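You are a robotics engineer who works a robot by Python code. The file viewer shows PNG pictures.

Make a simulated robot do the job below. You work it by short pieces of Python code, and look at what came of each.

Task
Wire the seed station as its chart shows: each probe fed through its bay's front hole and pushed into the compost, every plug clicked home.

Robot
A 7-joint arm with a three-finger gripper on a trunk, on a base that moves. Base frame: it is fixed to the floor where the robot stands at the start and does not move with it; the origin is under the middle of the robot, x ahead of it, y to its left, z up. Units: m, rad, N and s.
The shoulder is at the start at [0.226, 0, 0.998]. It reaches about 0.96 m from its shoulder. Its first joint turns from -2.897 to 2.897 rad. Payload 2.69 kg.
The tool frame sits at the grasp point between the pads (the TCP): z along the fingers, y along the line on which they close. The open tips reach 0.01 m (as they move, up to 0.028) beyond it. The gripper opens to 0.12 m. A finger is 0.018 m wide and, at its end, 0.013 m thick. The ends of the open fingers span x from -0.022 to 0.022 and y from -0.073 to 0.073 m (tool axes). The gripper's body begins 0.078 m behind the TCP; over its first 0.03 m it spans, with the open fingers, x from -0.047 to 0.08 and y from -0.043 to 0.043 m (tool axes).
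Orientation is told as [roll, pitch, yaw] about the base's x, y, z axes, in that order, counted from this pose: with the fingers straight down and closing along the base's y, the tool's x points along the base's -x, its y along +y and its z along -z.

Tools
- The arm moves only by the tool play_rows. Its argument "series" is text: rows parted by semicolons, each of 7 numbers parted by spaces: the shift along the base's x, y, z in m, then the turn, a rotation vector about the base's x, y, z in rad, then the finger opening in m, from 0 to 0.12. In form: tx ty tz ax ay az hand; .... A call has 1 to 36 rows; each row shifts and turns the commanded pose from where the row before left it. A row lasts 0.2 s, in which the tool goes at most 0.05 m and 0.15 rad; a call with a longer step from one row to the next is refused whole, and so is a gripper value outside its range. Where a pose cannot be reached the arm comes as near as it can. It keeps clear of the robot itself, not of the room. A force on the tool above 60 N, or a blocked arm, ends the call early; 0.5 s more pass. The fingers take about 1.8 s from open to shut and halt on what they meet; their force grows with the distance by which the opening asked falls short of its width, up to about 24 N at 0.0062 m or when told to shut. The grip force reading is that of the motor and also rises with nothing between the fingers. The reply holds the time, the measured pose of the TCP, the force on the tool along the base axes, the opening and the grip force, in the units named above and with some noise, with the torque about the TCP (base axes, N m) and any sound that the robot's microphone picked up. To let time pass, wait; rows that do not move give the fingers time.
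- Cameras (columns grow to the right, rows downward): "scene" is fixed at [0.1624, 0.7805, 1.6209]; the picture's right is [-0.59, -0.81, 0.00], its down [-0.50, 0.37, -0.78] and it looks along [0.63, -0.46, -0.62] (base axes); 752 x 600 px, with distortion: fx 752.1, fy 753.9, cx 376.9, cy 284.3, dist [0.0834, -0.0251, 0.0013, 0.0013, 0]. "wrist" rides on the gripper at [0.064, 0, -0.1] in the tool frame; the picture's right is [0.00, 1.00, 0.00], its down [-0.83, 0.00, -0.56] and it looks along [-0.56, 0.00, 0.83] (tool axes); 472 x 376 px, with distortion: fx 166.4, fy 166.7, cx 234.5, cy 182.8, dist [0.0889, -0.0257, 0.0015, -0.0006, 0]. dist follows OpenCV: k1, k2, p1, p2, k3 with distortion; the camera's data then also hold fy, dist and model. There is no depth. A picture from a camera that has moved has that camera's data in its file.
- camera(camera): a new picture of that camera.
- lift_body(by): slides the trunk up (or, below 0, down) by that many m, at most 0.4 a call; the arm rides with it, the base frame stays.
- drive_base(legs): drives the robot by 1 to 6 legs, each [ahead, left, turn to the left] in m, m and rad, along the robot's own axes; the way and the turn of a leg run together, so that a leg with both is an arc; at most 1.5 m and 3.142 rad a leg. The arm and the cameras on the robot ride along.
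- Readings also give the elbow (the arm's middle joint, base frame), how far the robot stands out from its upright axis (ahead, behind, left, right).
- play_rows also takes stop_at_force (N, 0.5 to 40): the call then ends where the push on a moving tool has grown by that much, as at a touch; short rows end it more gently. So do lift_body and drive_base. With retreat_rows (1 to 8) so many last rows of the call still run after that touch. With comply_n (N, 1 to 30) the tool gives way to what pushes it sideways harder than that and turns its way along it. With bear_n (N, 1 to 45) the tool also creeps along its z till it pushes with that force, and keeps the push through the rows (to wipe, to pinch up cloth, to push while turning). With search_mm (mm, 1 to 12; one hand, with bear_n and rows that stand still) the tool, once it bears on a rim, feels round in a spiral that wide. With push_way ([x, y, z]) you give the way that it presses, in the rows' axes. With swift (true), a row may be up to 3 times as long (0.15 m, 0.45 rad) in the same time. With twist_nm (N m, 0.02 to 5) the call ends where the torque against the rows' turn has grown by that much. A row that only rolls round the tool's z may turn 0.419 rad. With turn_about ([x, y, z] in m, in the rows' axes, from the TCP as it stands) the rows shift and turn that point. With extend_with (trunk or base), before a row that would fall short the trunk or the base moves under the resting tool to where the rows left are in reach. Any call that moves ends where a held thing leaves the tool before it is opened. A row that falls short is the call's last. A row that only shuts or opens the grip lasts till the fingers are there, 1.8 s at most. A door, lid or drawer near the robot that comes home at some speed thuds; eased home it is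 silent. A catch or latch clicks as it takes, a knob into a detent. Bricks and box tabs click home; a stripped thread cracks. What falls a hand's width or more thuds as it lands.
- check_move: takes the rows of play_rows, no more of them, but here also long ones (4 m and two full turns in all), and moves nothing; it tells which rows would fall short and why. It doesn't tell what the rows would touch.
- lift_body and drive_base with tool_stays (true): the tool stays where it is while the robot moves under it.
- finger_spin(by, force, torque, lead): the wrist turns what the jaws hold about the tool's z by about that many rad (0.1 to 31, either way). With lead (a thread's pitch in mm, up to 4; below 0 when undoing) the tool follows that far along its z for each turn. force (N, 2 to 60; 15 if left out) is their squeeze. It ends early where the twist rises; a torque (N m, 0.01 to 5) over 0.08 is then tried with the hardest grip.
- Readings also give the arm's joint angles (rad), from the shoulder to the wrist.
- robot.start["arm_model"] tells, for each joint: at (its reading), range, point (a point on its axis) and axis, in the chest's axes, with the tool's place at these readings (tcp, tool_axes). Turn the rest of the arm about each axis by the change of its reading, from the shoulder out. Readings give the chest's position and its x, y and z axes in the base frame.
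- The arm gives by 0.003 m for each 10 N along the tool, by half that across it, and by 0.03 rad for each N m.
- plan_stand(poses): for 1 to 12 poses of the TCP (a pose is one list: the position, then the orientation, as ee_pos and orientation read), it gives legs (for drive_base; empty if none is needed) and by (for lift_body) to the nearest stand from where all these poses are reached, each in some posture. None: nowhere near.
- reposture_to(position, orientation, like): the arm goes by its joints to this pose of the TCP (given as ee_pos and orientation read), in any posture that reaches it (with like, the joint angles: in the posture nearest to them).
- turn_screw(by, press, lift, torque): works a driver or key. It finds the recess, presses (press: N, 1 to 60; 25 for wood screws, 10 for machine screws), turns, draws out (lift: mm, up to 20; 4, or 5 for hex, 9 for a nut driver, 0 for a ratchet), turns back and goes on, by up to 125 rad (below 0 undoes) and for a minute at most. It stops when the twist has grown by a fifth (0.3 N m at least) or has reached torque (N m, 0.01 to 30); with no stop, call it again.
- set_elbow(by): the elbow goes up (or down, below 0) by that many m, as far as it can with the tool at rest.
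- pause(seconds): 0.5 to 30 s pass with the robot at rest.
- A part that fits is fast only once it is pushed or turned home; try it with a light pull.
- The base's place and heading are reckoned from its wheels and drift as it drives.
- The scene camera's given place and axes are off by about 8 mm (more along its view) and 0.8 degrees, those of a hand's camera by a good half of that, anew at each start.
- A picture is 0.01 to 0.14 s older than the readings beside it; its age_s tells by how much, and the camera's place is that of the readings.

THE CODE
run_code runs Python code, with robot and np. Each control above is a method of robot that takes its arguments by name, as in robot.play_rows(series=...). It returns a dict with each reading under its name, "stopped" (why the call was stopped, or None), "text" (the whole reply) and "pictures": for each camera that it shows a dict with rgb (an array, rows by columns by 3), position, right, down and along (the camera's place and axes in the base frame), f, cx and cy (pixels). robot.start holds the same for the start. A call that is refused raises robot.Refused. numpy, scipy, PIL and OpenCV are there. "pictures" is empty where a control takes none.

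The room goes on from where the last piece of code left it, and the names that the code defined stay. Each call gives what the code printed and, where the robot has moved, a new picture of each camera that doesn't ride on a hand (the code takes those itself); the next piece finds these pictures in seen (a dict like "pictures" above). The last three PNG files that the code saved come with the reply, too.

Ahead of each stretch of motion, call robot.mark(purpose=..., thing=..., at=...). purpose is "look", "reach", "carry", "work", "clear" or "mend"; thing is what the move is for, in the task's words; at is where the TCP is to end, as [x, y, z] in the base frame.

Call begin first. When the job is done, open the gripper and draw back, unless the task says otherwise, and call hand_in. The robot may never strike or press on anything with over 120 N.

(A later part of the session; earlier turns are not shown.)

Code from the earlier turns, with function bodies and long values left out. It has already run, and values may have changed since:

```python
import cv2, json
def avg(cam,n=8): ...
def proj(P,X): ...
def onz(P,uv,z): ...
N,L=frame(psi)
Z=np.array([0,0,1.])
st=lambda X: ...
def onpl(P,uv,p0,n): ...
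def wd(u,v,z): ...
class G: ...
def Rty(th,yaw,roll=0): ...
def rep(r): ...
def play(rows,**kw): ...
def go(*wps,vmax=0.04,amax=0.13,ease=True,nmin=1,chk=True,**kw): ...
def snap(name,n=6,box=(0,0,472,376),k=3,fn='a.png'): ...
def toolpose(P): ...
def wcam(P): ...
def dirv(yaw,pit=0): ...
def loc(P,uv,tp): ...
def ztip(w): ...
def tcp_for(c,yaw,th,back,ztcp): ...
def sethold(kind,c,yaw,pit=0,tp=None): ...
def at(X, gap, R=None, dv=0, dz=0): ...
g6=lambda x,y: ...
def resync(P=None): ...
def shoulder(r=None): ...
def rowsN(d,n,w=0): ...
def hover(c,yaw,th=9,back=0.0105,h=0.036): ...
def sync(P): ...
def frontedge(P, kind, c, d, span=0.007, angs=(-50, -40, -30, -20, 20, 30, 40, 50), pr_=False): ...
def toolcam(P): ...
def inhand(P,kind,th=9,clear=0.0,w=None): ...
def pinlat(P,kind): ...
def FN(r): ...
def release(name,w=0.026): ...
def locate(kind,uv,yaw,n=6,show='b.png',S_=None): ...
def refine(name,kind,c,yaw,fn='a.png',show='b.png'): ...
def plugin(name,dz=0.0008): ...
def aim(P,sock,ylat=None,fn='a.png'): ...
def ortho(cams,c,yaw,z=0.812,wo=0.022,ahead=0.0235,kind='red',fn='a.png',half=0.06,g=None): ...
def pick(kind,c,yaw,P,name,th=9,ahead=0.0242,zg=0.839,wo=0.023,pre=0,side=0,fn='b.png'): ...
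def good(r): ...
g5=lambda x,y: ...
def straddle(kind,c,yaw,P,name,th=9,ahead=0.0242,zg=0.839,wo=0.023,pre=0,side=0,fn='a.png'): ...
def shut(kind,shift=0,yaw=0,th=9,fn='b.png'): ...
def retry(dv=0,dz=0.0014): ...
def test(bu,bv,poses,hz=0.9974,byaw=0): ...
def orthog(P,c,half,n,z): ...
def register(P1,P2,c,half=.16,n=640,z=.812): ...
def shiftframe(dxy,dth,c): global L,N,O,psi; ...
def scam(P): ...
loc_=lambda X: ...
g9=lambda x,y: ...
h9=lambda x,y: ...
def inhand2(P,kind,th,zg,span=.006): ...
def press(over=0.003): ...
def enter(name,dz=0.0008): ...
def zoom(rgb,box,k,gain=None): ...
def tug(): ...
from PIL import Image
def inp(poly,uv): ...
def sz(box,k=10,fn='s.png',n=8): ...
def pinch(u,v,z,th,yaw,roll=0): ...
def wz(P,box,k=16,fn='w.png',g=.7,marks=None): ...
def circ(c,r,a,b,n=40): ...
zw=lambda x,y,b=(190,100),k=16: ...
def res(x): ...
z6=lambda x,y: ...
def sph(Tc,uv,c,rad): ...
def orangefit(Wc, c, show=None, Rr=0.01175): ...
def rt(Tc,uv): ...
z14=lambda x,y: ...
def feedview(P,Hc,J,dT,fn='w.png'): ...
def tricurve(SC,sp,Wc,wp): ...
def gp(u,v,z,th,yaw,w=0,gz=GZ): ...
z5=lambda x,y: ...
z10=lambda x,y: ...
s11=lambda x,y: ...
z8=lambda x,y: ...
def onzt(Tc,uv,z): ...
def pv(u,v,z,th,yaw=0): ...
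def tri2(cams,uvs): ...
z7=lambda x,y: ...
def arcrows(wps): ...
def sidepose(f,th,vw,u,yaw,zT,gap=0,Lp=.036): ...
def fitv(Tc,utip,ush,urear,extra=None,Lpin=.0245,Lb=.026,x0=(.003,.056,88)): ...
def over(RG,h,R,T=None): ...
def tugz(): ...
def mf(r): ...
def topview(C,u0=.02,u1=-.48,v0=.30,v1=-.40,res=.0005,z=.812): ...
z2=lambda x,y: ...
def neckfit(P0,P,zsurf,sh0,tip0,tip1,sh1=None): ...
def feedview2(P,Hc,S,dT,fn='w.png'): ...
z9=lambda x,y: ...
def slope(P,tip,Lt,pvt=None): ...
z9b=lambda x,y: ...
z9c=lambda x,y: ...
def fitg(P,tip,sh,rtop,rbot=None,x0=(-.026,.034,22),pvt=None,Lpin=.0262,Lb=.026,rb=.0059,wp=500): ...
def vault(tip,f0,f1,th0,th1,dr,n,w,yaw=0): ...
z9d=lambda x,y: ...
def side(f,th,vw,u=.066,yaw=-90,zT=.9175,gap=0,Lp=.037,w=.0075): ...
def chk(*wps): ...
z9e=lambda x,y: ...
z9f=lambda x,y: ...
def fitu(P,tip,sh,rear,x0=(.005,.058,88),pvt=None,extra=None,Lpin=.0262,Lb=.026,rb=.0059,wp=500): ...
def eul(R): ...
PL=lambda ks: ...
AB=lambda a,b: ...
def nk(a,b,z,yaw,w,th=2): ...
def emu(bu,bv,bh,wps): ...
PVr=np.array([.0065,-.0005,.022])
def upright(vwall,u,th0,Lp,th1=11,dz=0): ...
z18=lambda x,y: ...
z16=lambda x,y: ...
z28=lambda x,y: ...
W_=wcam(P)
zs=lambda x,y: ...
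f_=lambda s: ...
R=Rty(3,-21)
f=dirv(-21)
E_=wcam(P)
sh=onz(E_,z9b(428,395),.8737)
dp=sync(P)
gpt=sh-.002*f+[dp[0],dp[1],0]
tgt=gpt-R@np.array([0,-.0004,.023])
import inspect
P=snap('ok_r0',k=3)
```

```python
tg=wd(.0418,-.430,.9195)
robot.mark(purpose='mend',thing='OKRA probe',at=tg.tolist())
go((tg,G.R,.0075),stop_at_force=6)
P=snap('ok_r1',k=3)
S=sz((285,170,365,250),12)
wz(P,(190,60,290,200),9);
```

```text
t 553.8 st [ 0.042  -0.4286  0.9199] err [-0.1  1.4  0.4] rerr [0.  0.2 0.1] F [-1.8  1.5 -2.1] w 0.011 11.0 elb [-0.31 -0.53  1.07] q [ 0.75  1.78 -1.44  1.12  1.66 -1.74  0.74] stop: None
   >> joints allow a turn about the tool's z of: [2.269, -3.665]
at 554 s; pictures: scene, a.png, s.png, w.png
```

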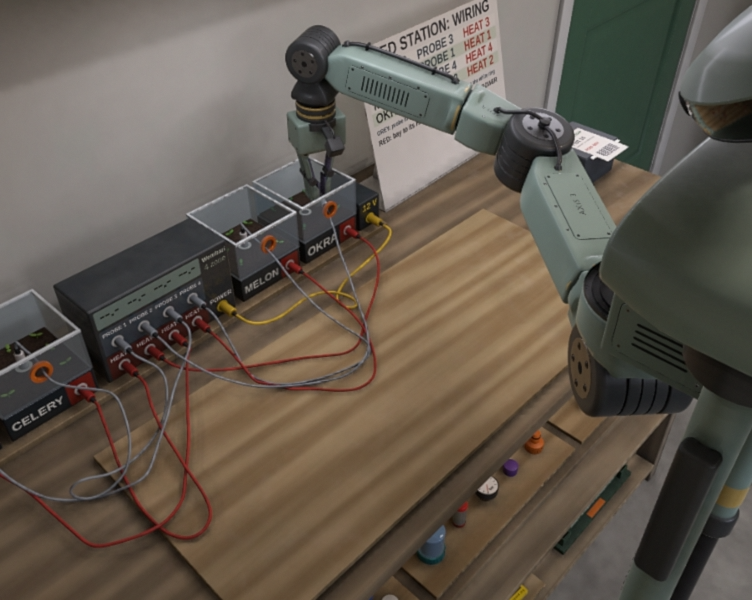

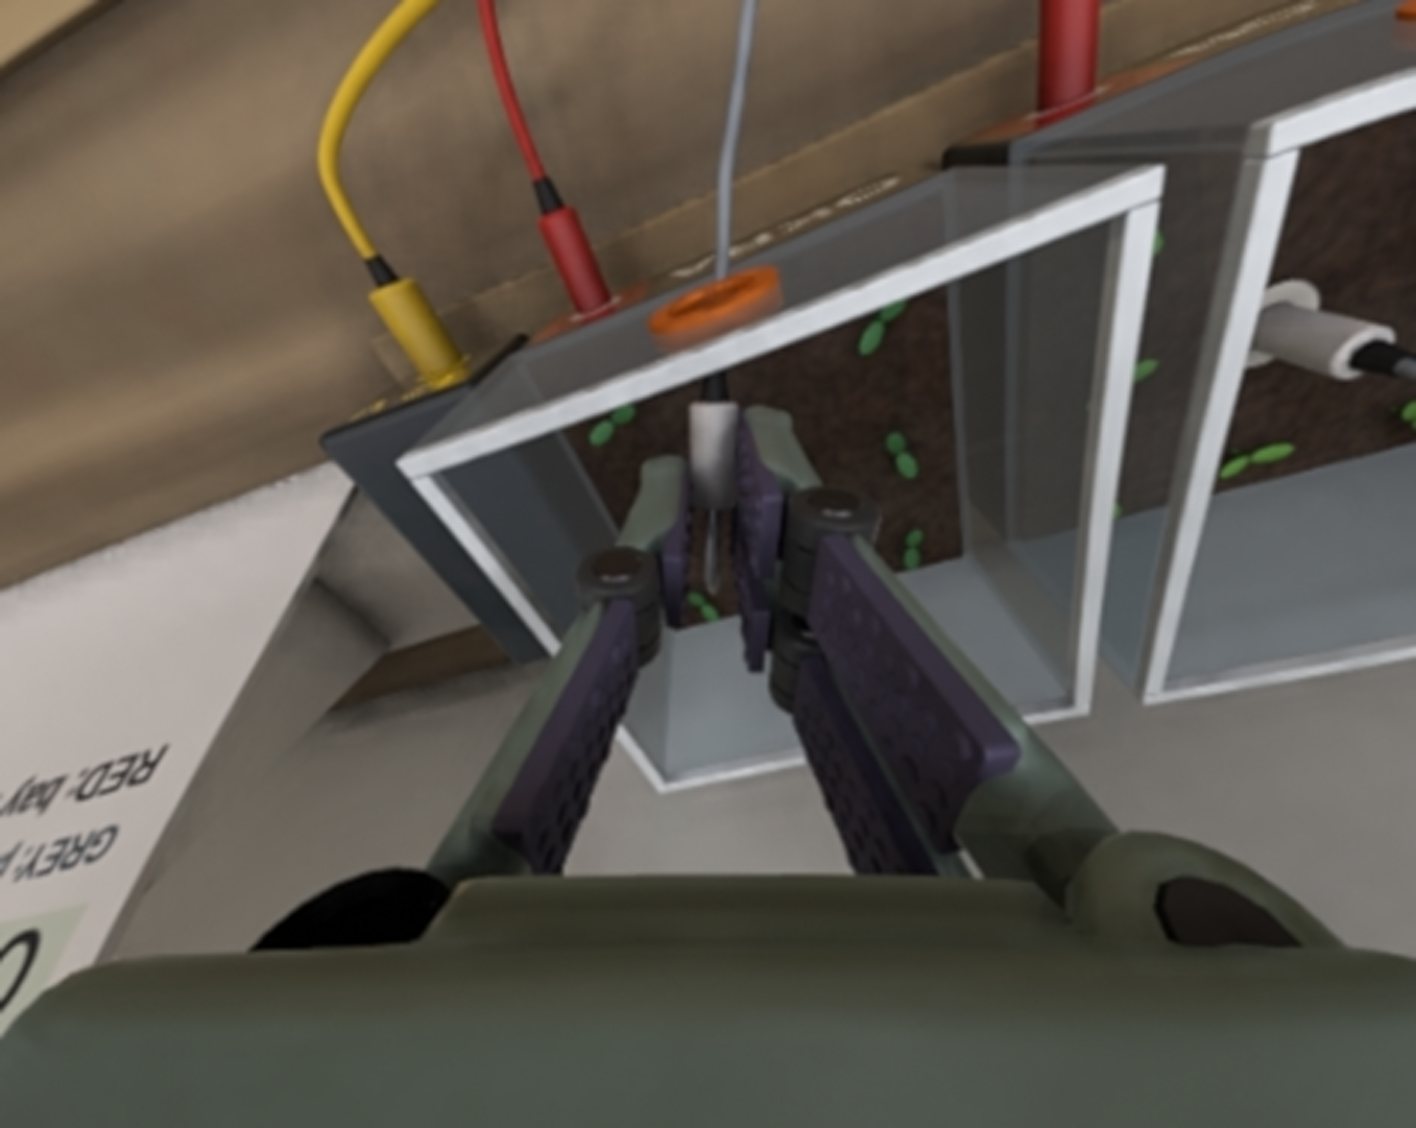

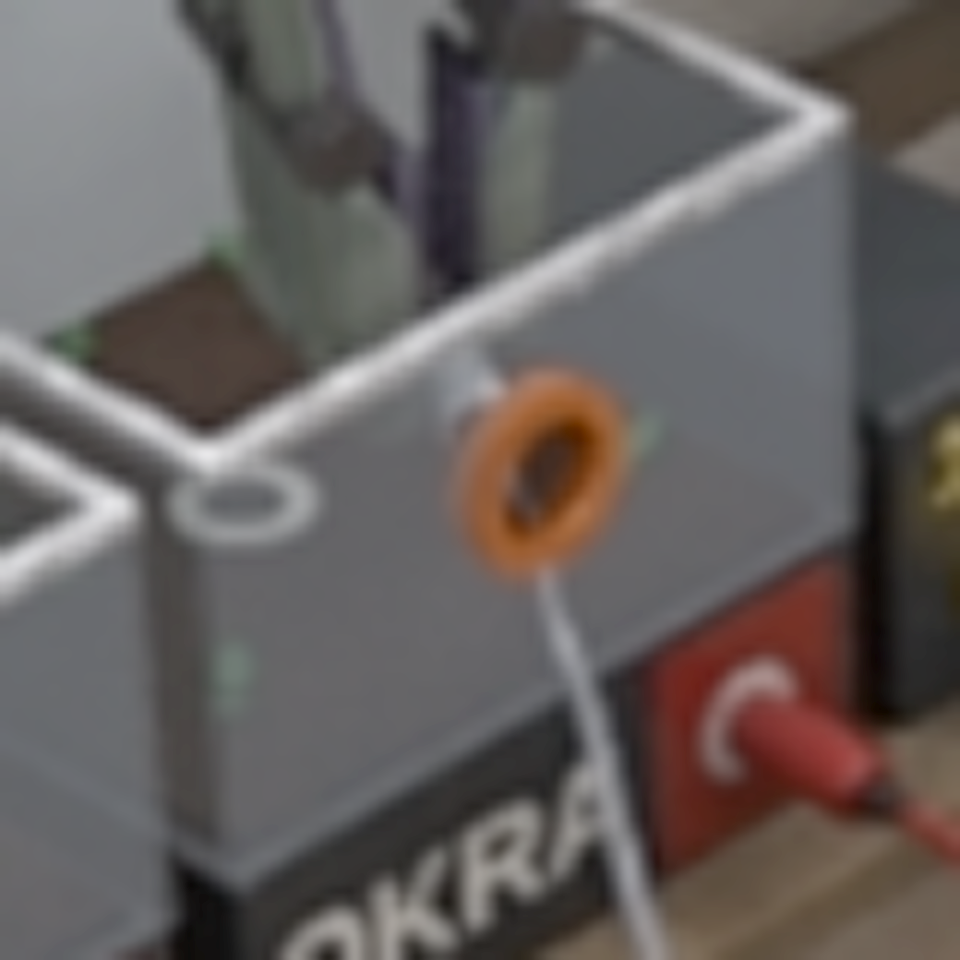

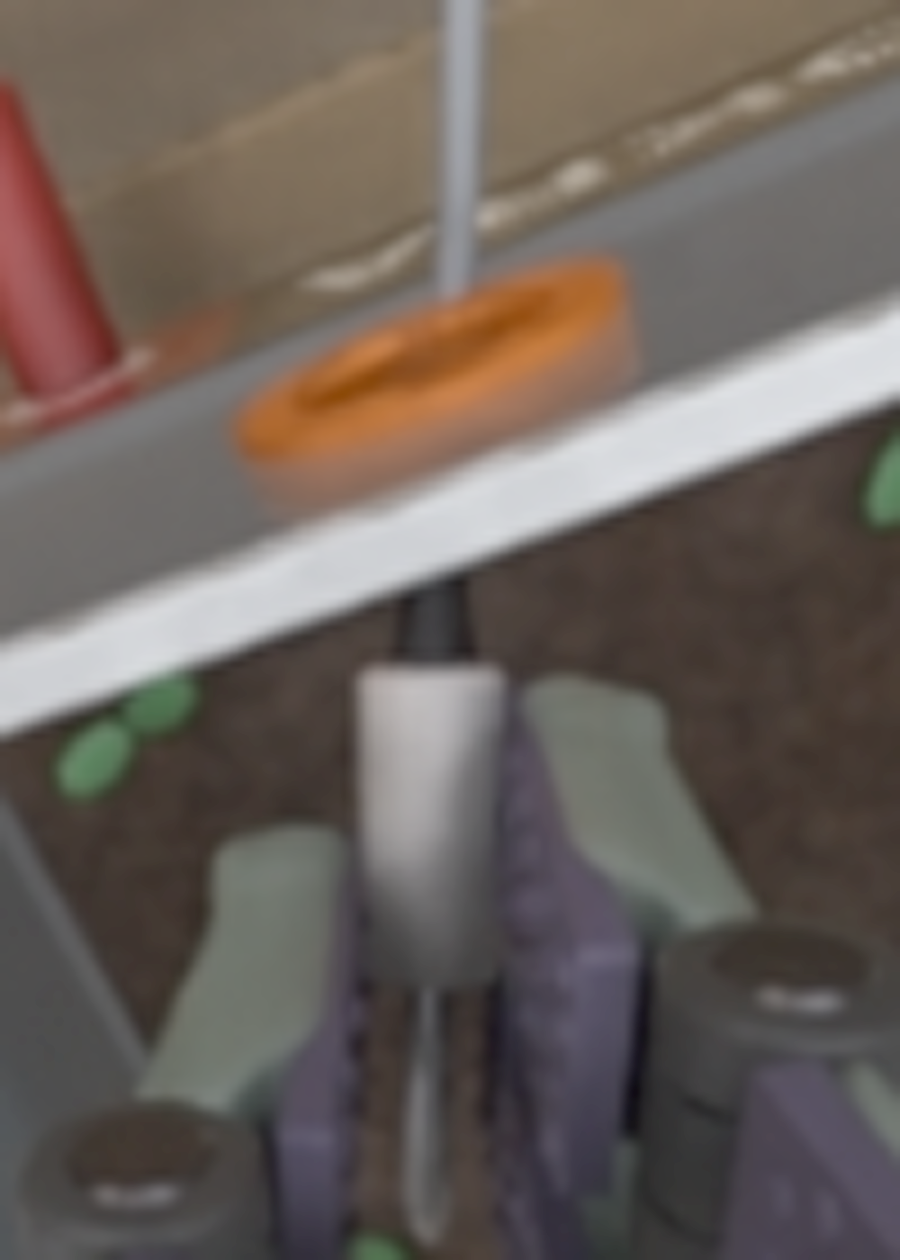

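```python
T,d=fitg(P,z9d(428,1245),z9d(430,985),z9d(430,665),None,pvt=np.array([.0065,-.0005,.0237]),x0=(-.028,.02,-10))
p_,R_=toolpose(P)
for s in (0,.0262,.0522,.061,.085): print(s,st(p_+R_@(T-d*s)))
Sc=scam(S) if 'S' in inspect.signature(scam).parameters or len(inspect.signature(scam).parameters) else scam()
for u in (-.002,-.005,-.008):
    print(u,st(onpl(Sc,zw(545,575,(285,170),12),wd(u,0,0),N)),st(onpl(wcam(P),z9d(455,298),wd(u,0,0),N)), st(onpl(Sc,zw(548,472,(285,170),12),wd(u,0,0),N)))
```

```text
T [-26.8  -0.1  13.7] gamma -16.6 L from pivot 34.3 off 1.6 res [-0.  0. -0.  0.] tip [ 0.0664 -0.4391  0.9077]
0 [ 0.0664 -0.4391  0.9077]
0.0262 [ 0.0434 -0.4303  0.899 ]
0.0522 [ 0.0205 -0.4215  0.8903]
0.061 [ 0.0127 -0.4186  0.8874]
0.085 [-0.0084 -0.4105  0.8794]
-0.002 [-0.002  -0.4117  0.8817] [-0.002  -0.4117  0.8764] [-0.002  -0.4132  0.8984]
-0.005 [-0.005  -0.4089  0.8844] [-0.005  -0.4114  0.8965] [-0.005  -0.4104  0.9011]
-0.008 [-0.008  -0.4061  0.8872] [-0.008  -0.4111  0.9165] [-0.008  -0.4075  0.9038]
at 554 s; pictures: none, as the robot has not moved
```

```python
h=dirv(-21)
p1=G.p-.004*h-.001*Z; p2=p1+.017*Z
robot.mark(purpose='mend',thing='OKRA probe',at=p2.tolist())
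play(arcrows([(p1,G.R,.0075),(p1+.001*Z,G.R,.0075),(p1+.005*Z,G.R,.0075),(p1+.011*Z,G.R,.0075),(p2,G.R,.0075)]),stop_at_force=4)
P=snap('ok_r2',k=3)
S=sz((285,170,365,250),12)
wz(P,(190,60,290,200),9);
```

```text
t 555.7 st [ 0.0395 -0.4284  0.9365] err [1.4 0.4 1. ] rerr [0.  0.1 0.1] F [0.4 0.8 0.5] w 0.011 10.9 elb [-0.31 -0.52  1.08] q [ 0.75  1.79 -1.42  1.11  1.67 -1.77  0.74] stop: None
   >> joints allow a turn about the tool's z of: [2.269, -3.665]
at 556 s; pictures: scene, a.png, s.png, w.png
```

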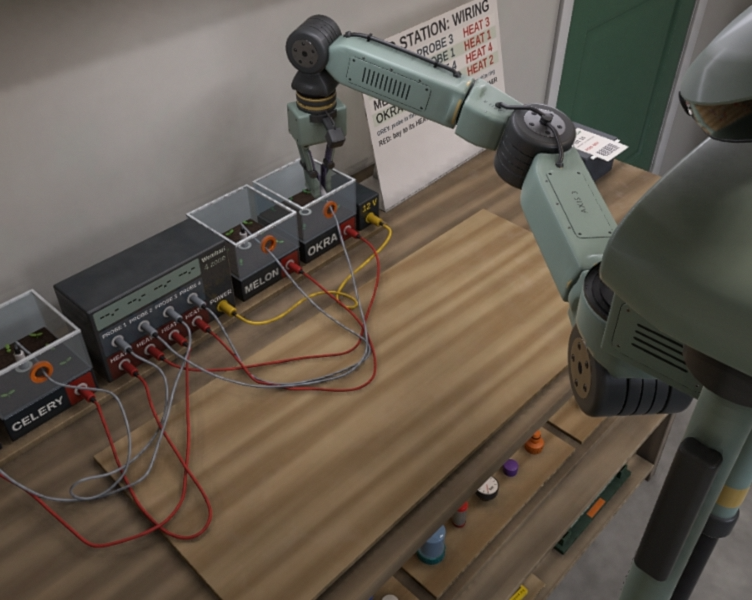

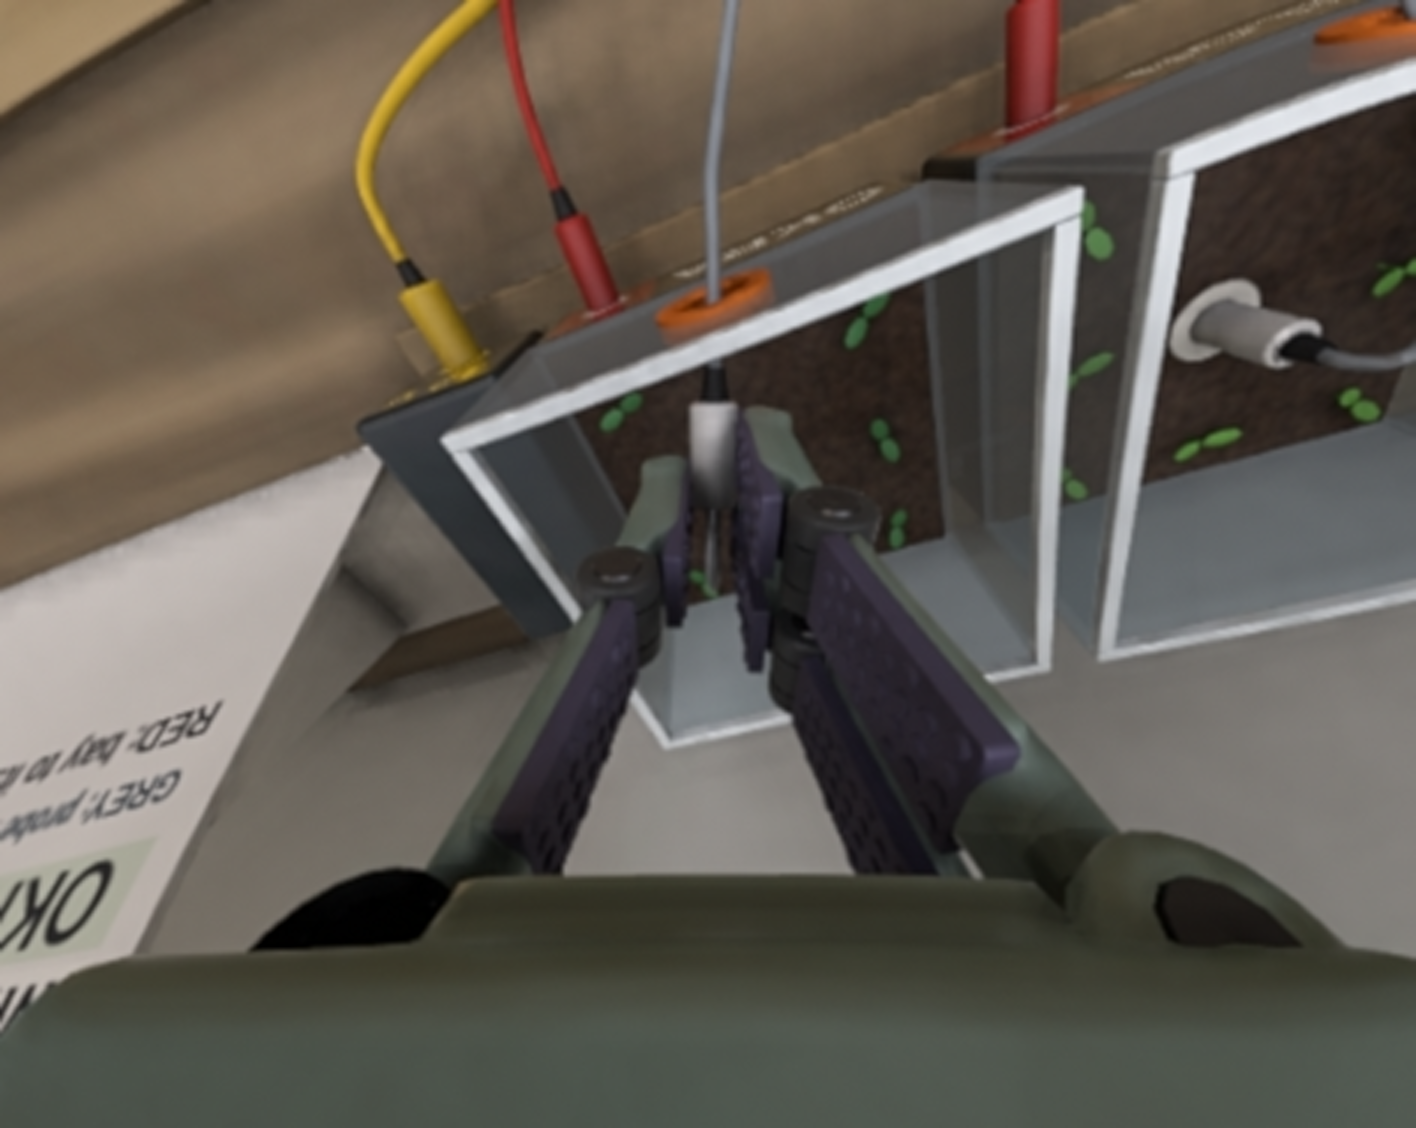

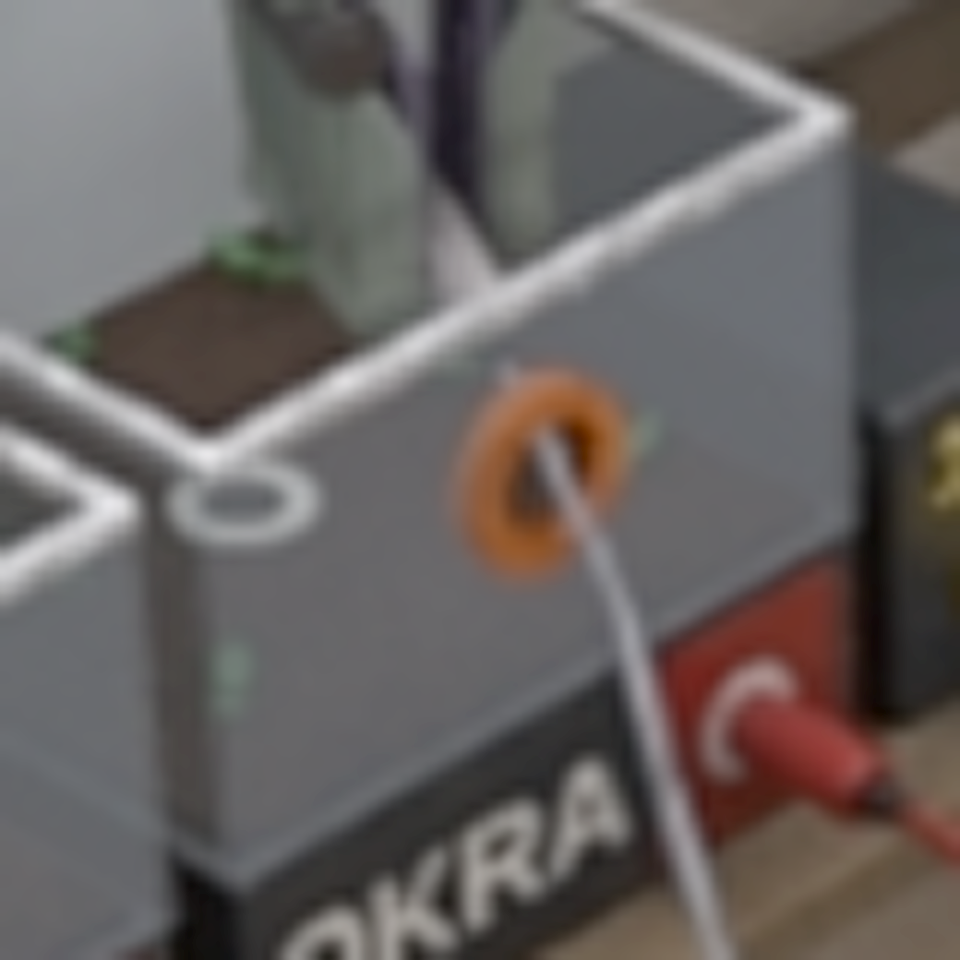

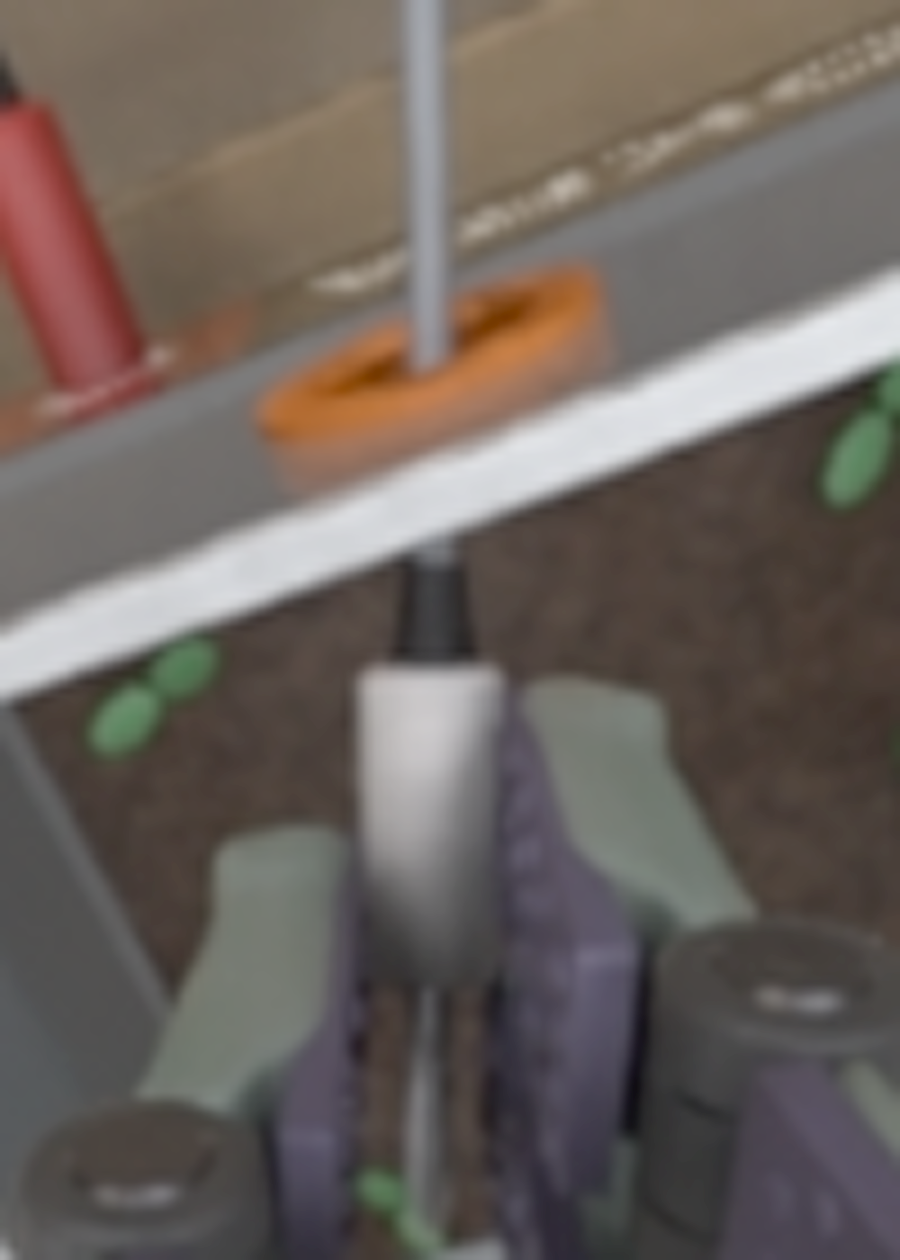

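```python
PVo=np.array([.0065,-.0005,.0237])
sync(P)
pv=st(G.p+G.R@PVo);print(pv)
def atpv(u,v,z,th,yaw,w=.0075):
    R=Rty(th,yaw);return wd(u,v,z)-R@PVo,R,w
tn=np.tan(np.radians(21))
vv=lambda u:pv[1]-(u-pv[0])*tn
robot.mark(purpose='mend',thing='OKRA probe',at=atpv(.0487,vv(.0487),.8895,20,-21)[0].tolist())
r=play(arcrows([atpv(u,vv(u),pv[2],3,-21) for u in np.linspace(pv[0],.046,6)[1:]]),stop_at_force=3.5)
if not r['stopped']:
    wps=[]
    for s in np.linspace(0,1,9)[1:]:
        z=pv[2]+(.8895-pv[2])*s; u=.046+.0027*(1-(1-s)**2)
        wps.append(atpv(u,vv(u),z,3+17*s**2,-21))
    r=play(arcrows(wps),stop_at_force=6)
P=snap('ok_r3',k=3)
S=sz((285,170,365,250),12)
wz(P,(190,60,290,200),9);
```

```text
[ 0.0338 -0.4274  0.9125]
t 557.2 st [ 0.0515 -0.4319  0.935 ] err [ 0.1  1.6 -1.5] rerr [-0.   0.3  0.1] F [-0.6  0.2  0.2] w 0.011 10.6 elb [-0.3  -0.51  1.08] q [ 0.71  1.79 -1.42  1.03  1.65 -1.77  0.7 ] stop: None
   >> joints allow a turn about the tool's z of: [2.269, -3.665]
t 559.2 st [ 0.0481 -0.4312  0.9118] err [ 0.9  1.  -2.2] rerr [-0.3  0.  -0.1] F [1.2 0.1 0.7] w 0.011 11.2 elb [-0.34 -0.57  1.07] q [ 0.91  1.77 -1.44  1.46  1.47 -1.52  0.93] stop: None
   >> joints allow a turn about the tool's z of: [2.094, -3.84]
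at 559 s; pictures: scene, a.png, s.png, w.png
```

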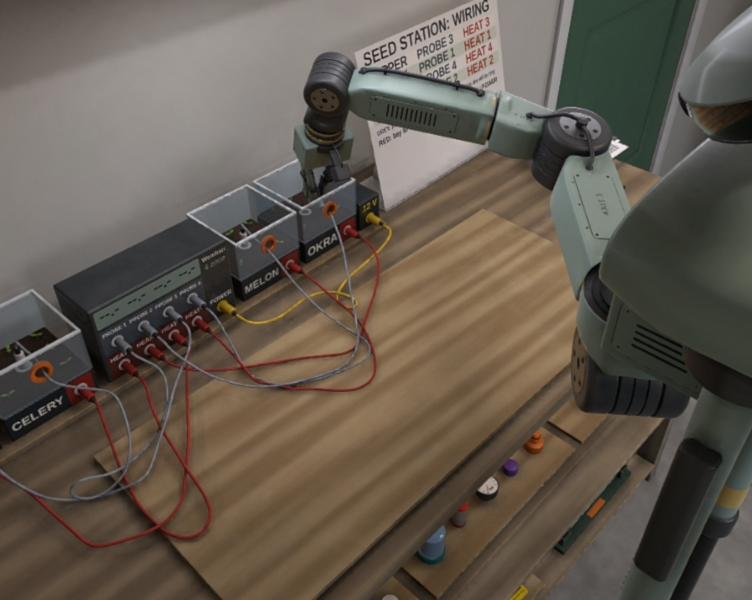

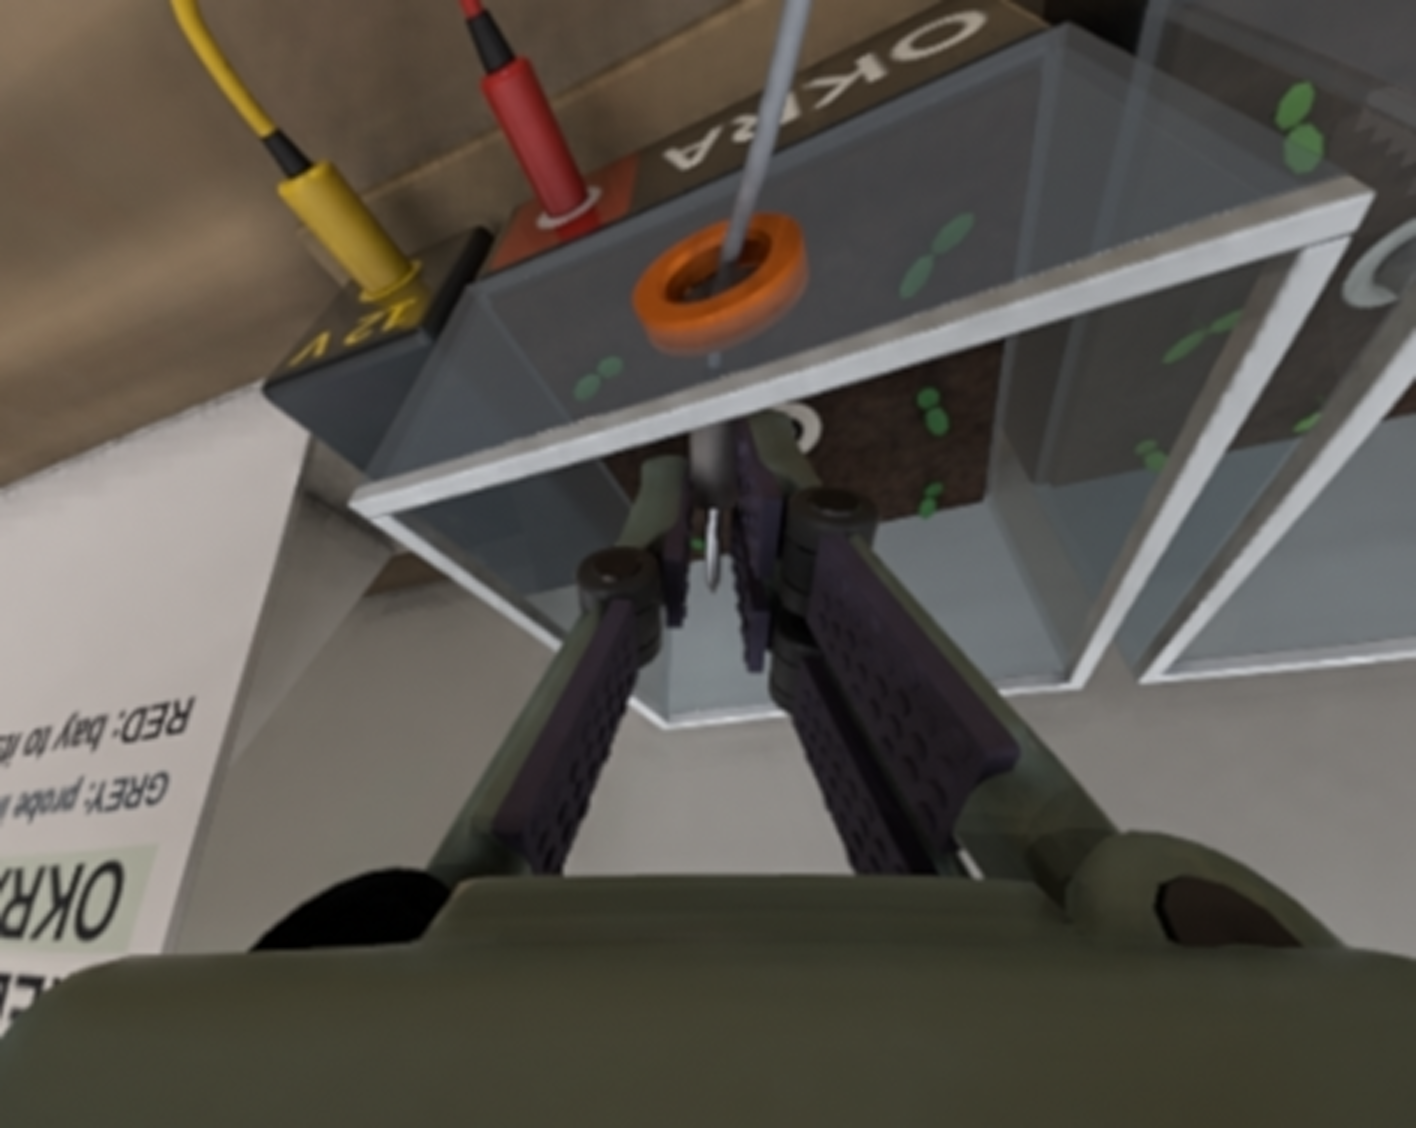

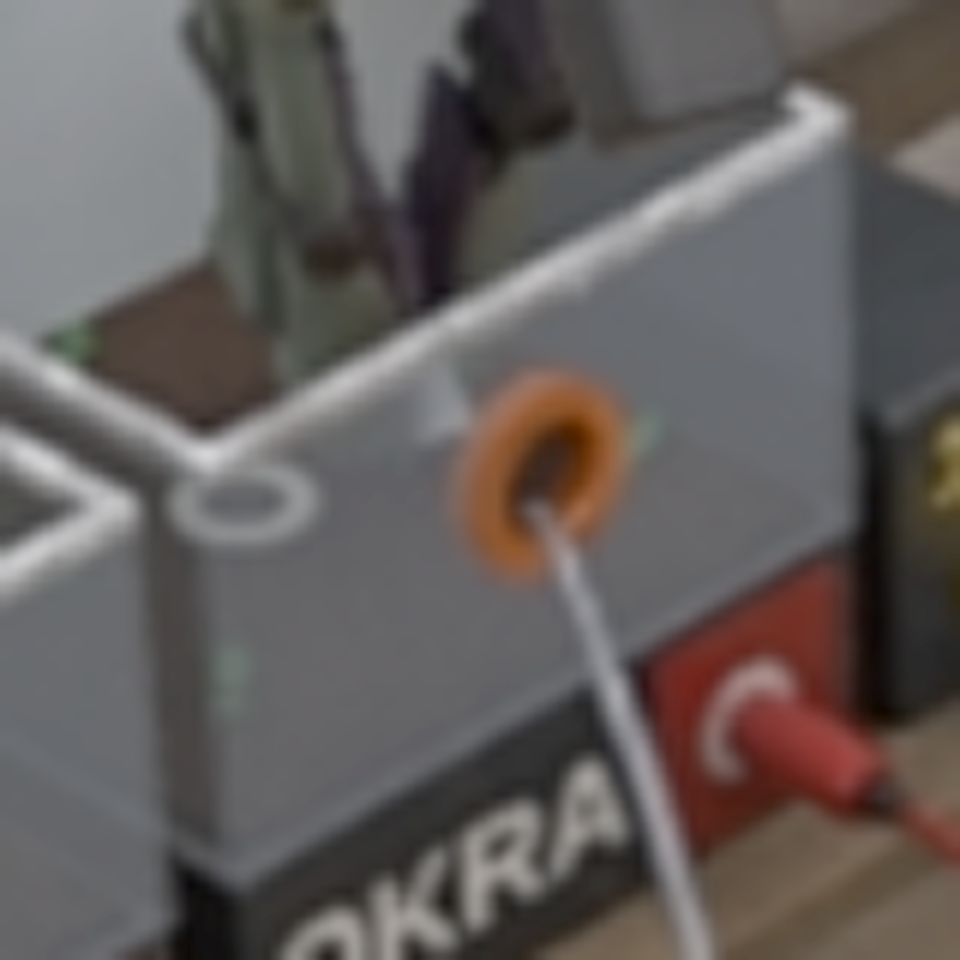

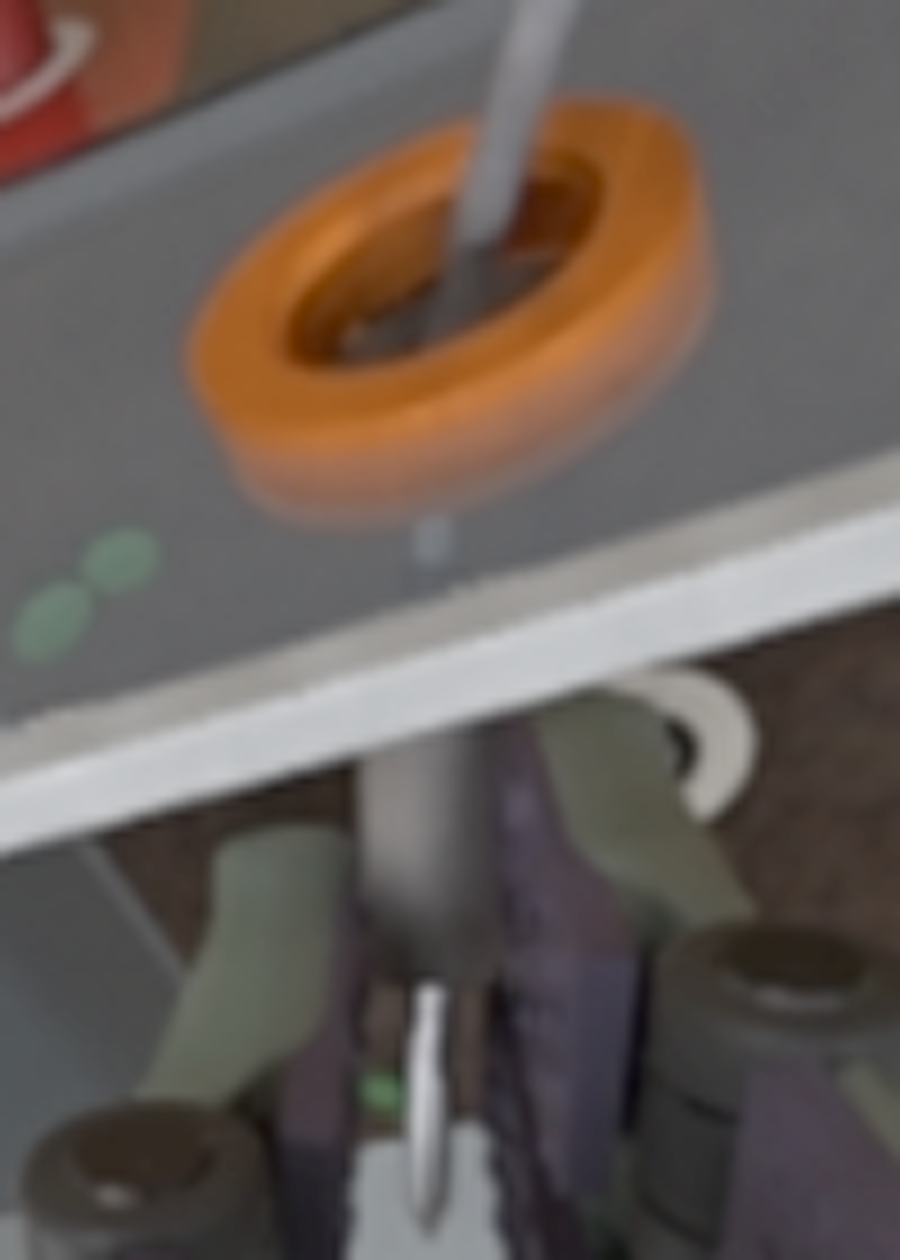

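```python
T,d=fitg(P,z9d(430,1233),z9d(430,985),z9d(430,665),None,pvt=PVo,x0=(-.028,.02,-10))
p_,R_=toolpose(P)
for s in (0,.0522,.061,.083): print(s,st(p_+R_@(T-d*s)))
sync(P);pv=st(G.p+G.R@PVo);print(pv)
robot.mark(purpose='mend',thing='OKRA probe',at=atpv(.063,-.433,.875,25,-21)[0].tolist())
wps=[]
for s in np.linspace(0,1,8)[1:]:
    wps.append(atpv(pv[0]+(.063-pv[0])*(1-(1-s)**1.5),pv[1]+(-.433-pv[1])*s,pv[2]+(.875-pv[2])*s,20+5*s,-21))
r=play(arcrows(wps),stop_at_force=6)
P=snap('ok_r4',k=3)
S=sz((285,170,365,250),12)
wz(P,(190,60,290,200),9);
```

```text
T [-27.    0.2  15.8] gamma -13.2 L from pivot 34.1 off 1.6 res [ 0.02 -0.11  0.08 -0.04] tip [ 0.0764 -0.4421  0.9064]
0 [ 0.0764 -0.4421  0.9064]
0.0522 [ 0.0356 -0.4265  0.8778]
0.061 [ 0.0287 -0.4239  0.873 ]
0.083 [ 0.0115 -0.4173  0.861 ]
[ 0.0491 -0.4326  0.8882]
t 561.0 st [ 0.0589 -0.4303  0.9004] err [-0.6  0.6  1.2] rerr [-0.1  0.7 -0. ] F [-0.5  0.3  2.5] w 0.011 11.7 elb [-0.34 -0.57  1.06] q [ 0.92  1.75 -1.46  1.5   1.39 -1.45  0.97] stop: None
   >> joints allow a turn about the tool's z of: [2.094, -3.84]
at 561 s; pictures: scene, a.png, s.png, w.png
```

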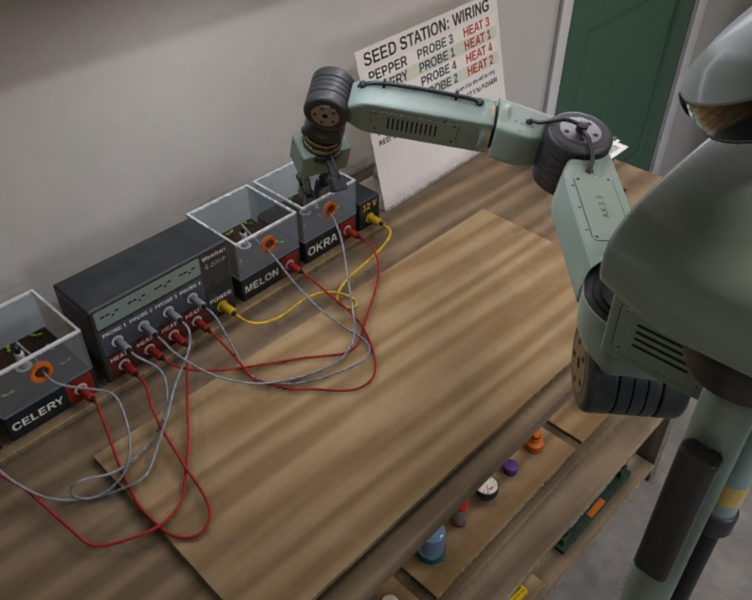

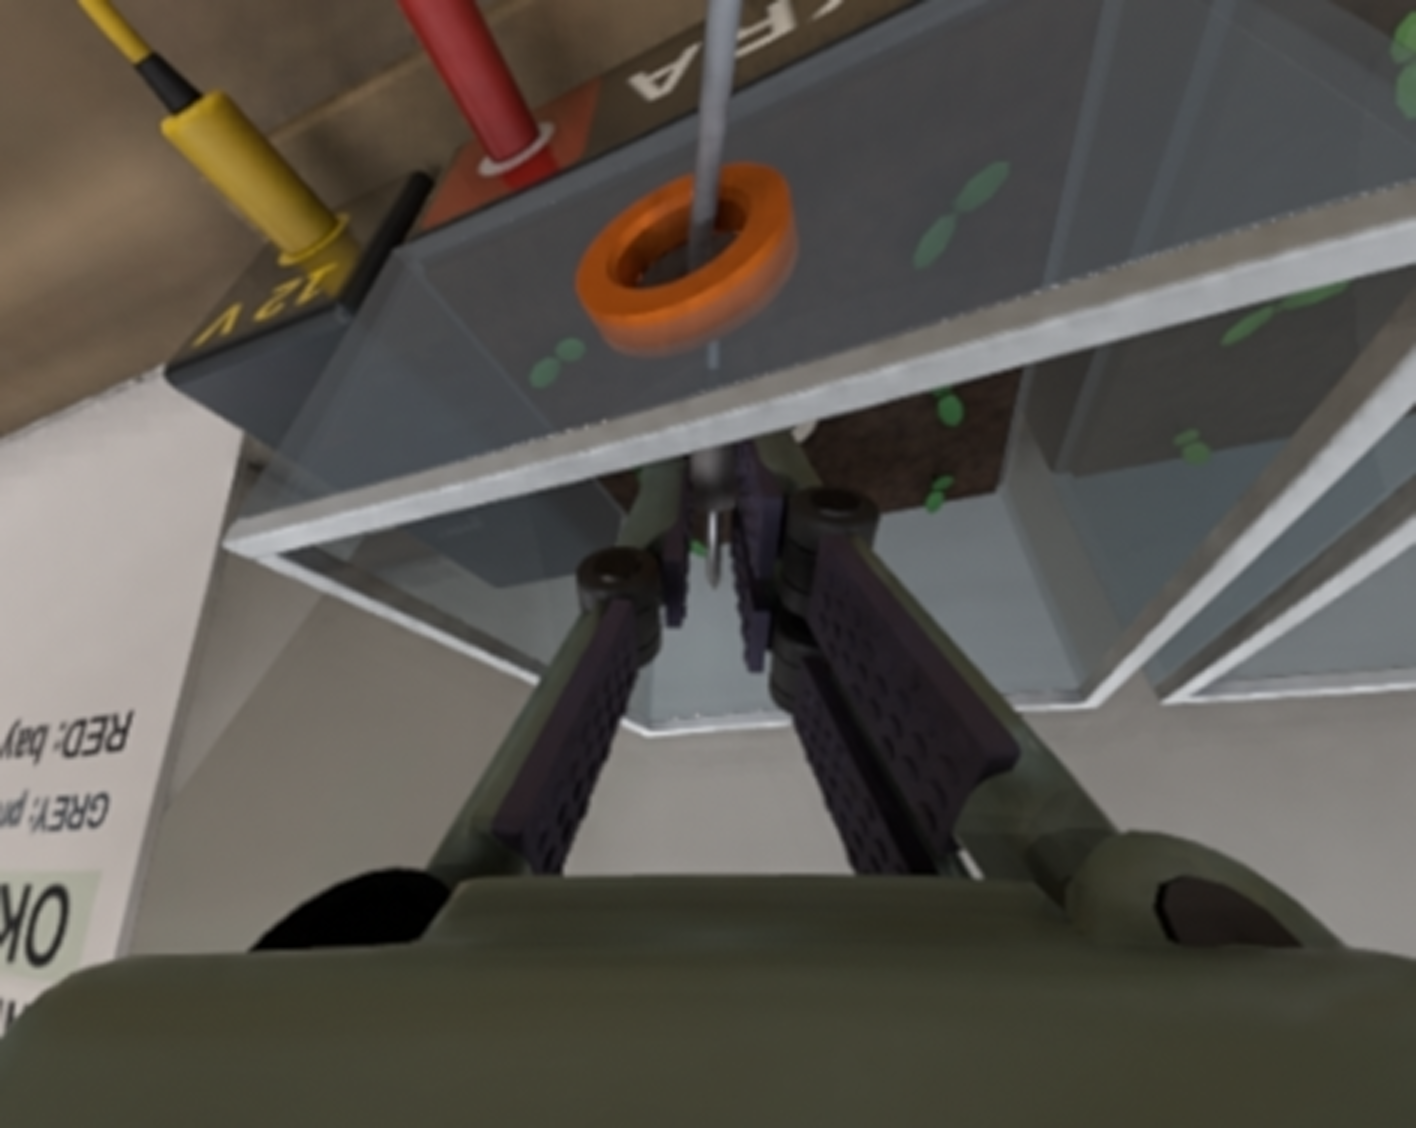

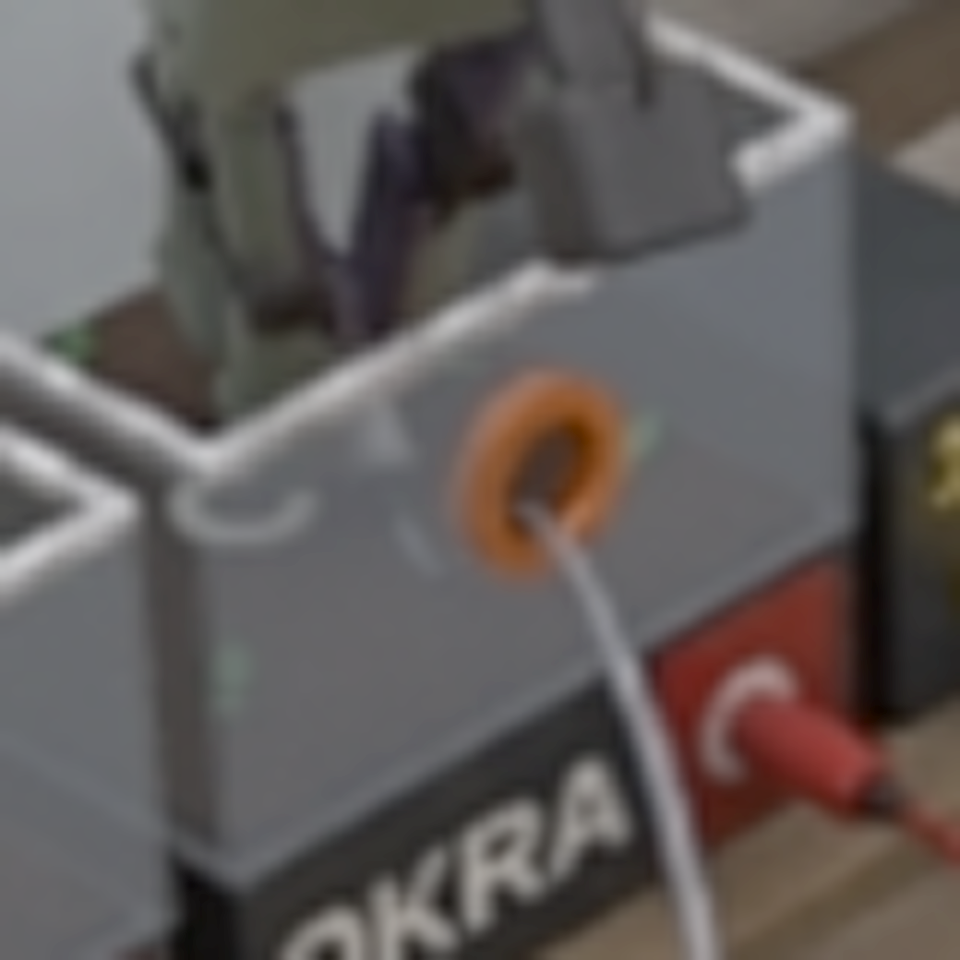

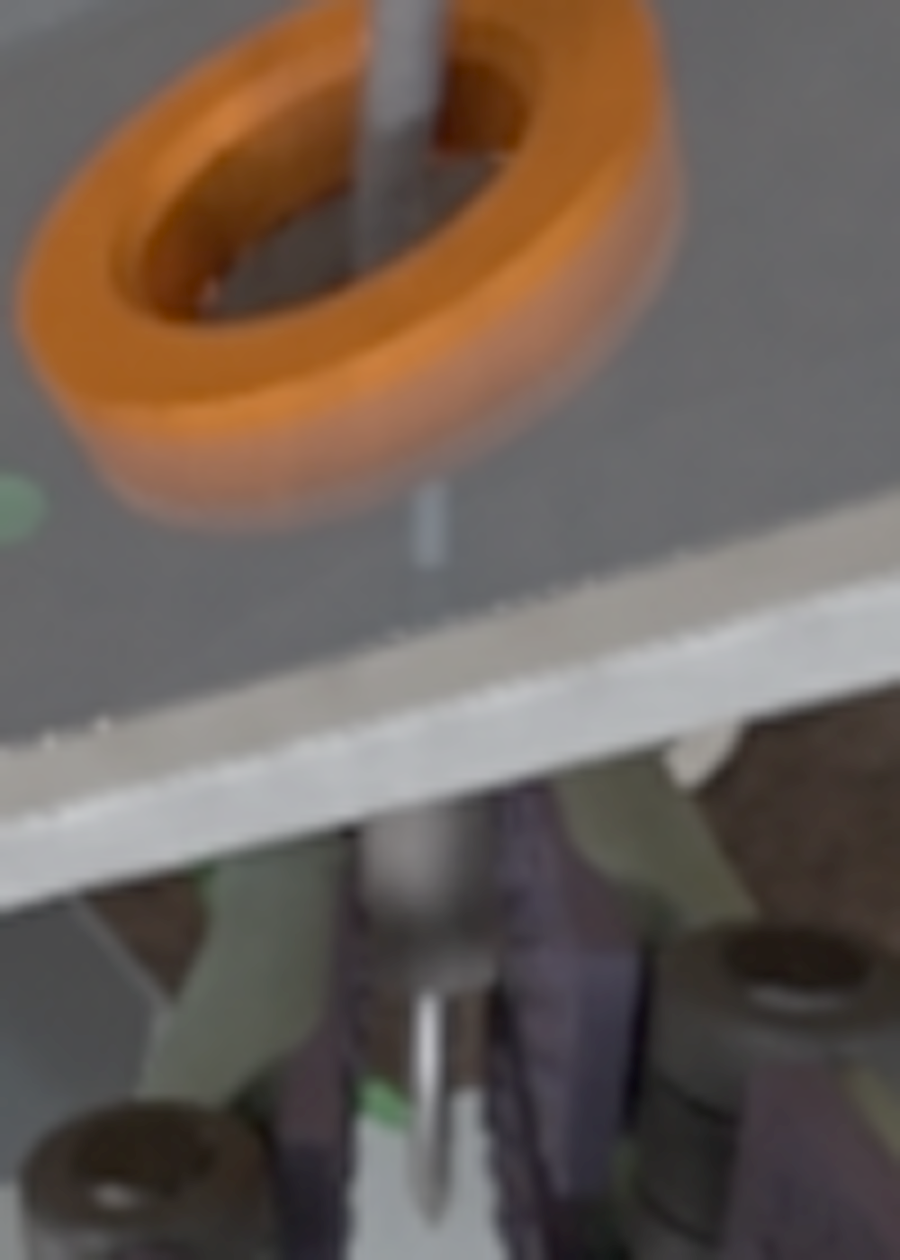

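```python
S=avg('scene',24)
def enh(P,box,k,lo,hi,fn):
    im=cv2.resize(np.ascontiguousarray(P['rgb'][box[1]:box[3],box[0]:box[2]]).astype(np.float32),None,fx=k,fy=k,interpolation=cv2.INTER_CUBIC)
    im=np.clip((im-lo)/(hi-lo),0,1)*255
    return im.astype(np.uint8)
im=enh(S,(300,190,345,230),22,50,110,None)
T,d=fitg(P,z9d(430,1224),z9d(430,990),z9d(430,668),None,pvt=PVo,x0=(-.028,.02,-10))
p_,R_=toolpose(P)
pts=np.array([p_+R_@(T-d*s) for s in (0,.0262,.0522,.061,.072,.083)])
print(np.array([st(x) for x in pts]))
q=proj(scam(S),pts)
im=np.ascontiguousarray(im)
for a in q: cv2.circle(im,tuple(((a-[300,190]+.5)*22).astype(int)),5,(255,0,0),1)
Image.fromarray(im).save('s.png')
P2=avg('wrist',16)
Image.fromarray(enh(P2,(200,50,275,150),12,50,120,None)).save('w.png')
```

```text
T [-27.3   0.2  17.4] gamma -10.1 L from pivot 34.1 off 1.4 res [ 0.1  -0.44  0.29 -0.15] tip [ 0.0884 -0.4418  0.8965]
[[ 0.0884 -0.4418  0.8965]
 [ 0.0682 -0.4341  0.8816]
 [ 0.0482 -0.4265  0.8669]
 [ 0.0414 -0.4239  0.8619]
 [ 0.033  -0.4206  0.8557]
 [ 0.0245 -0.4174  0.8494]]
at 561 s; pictures: s.png, w.png
```

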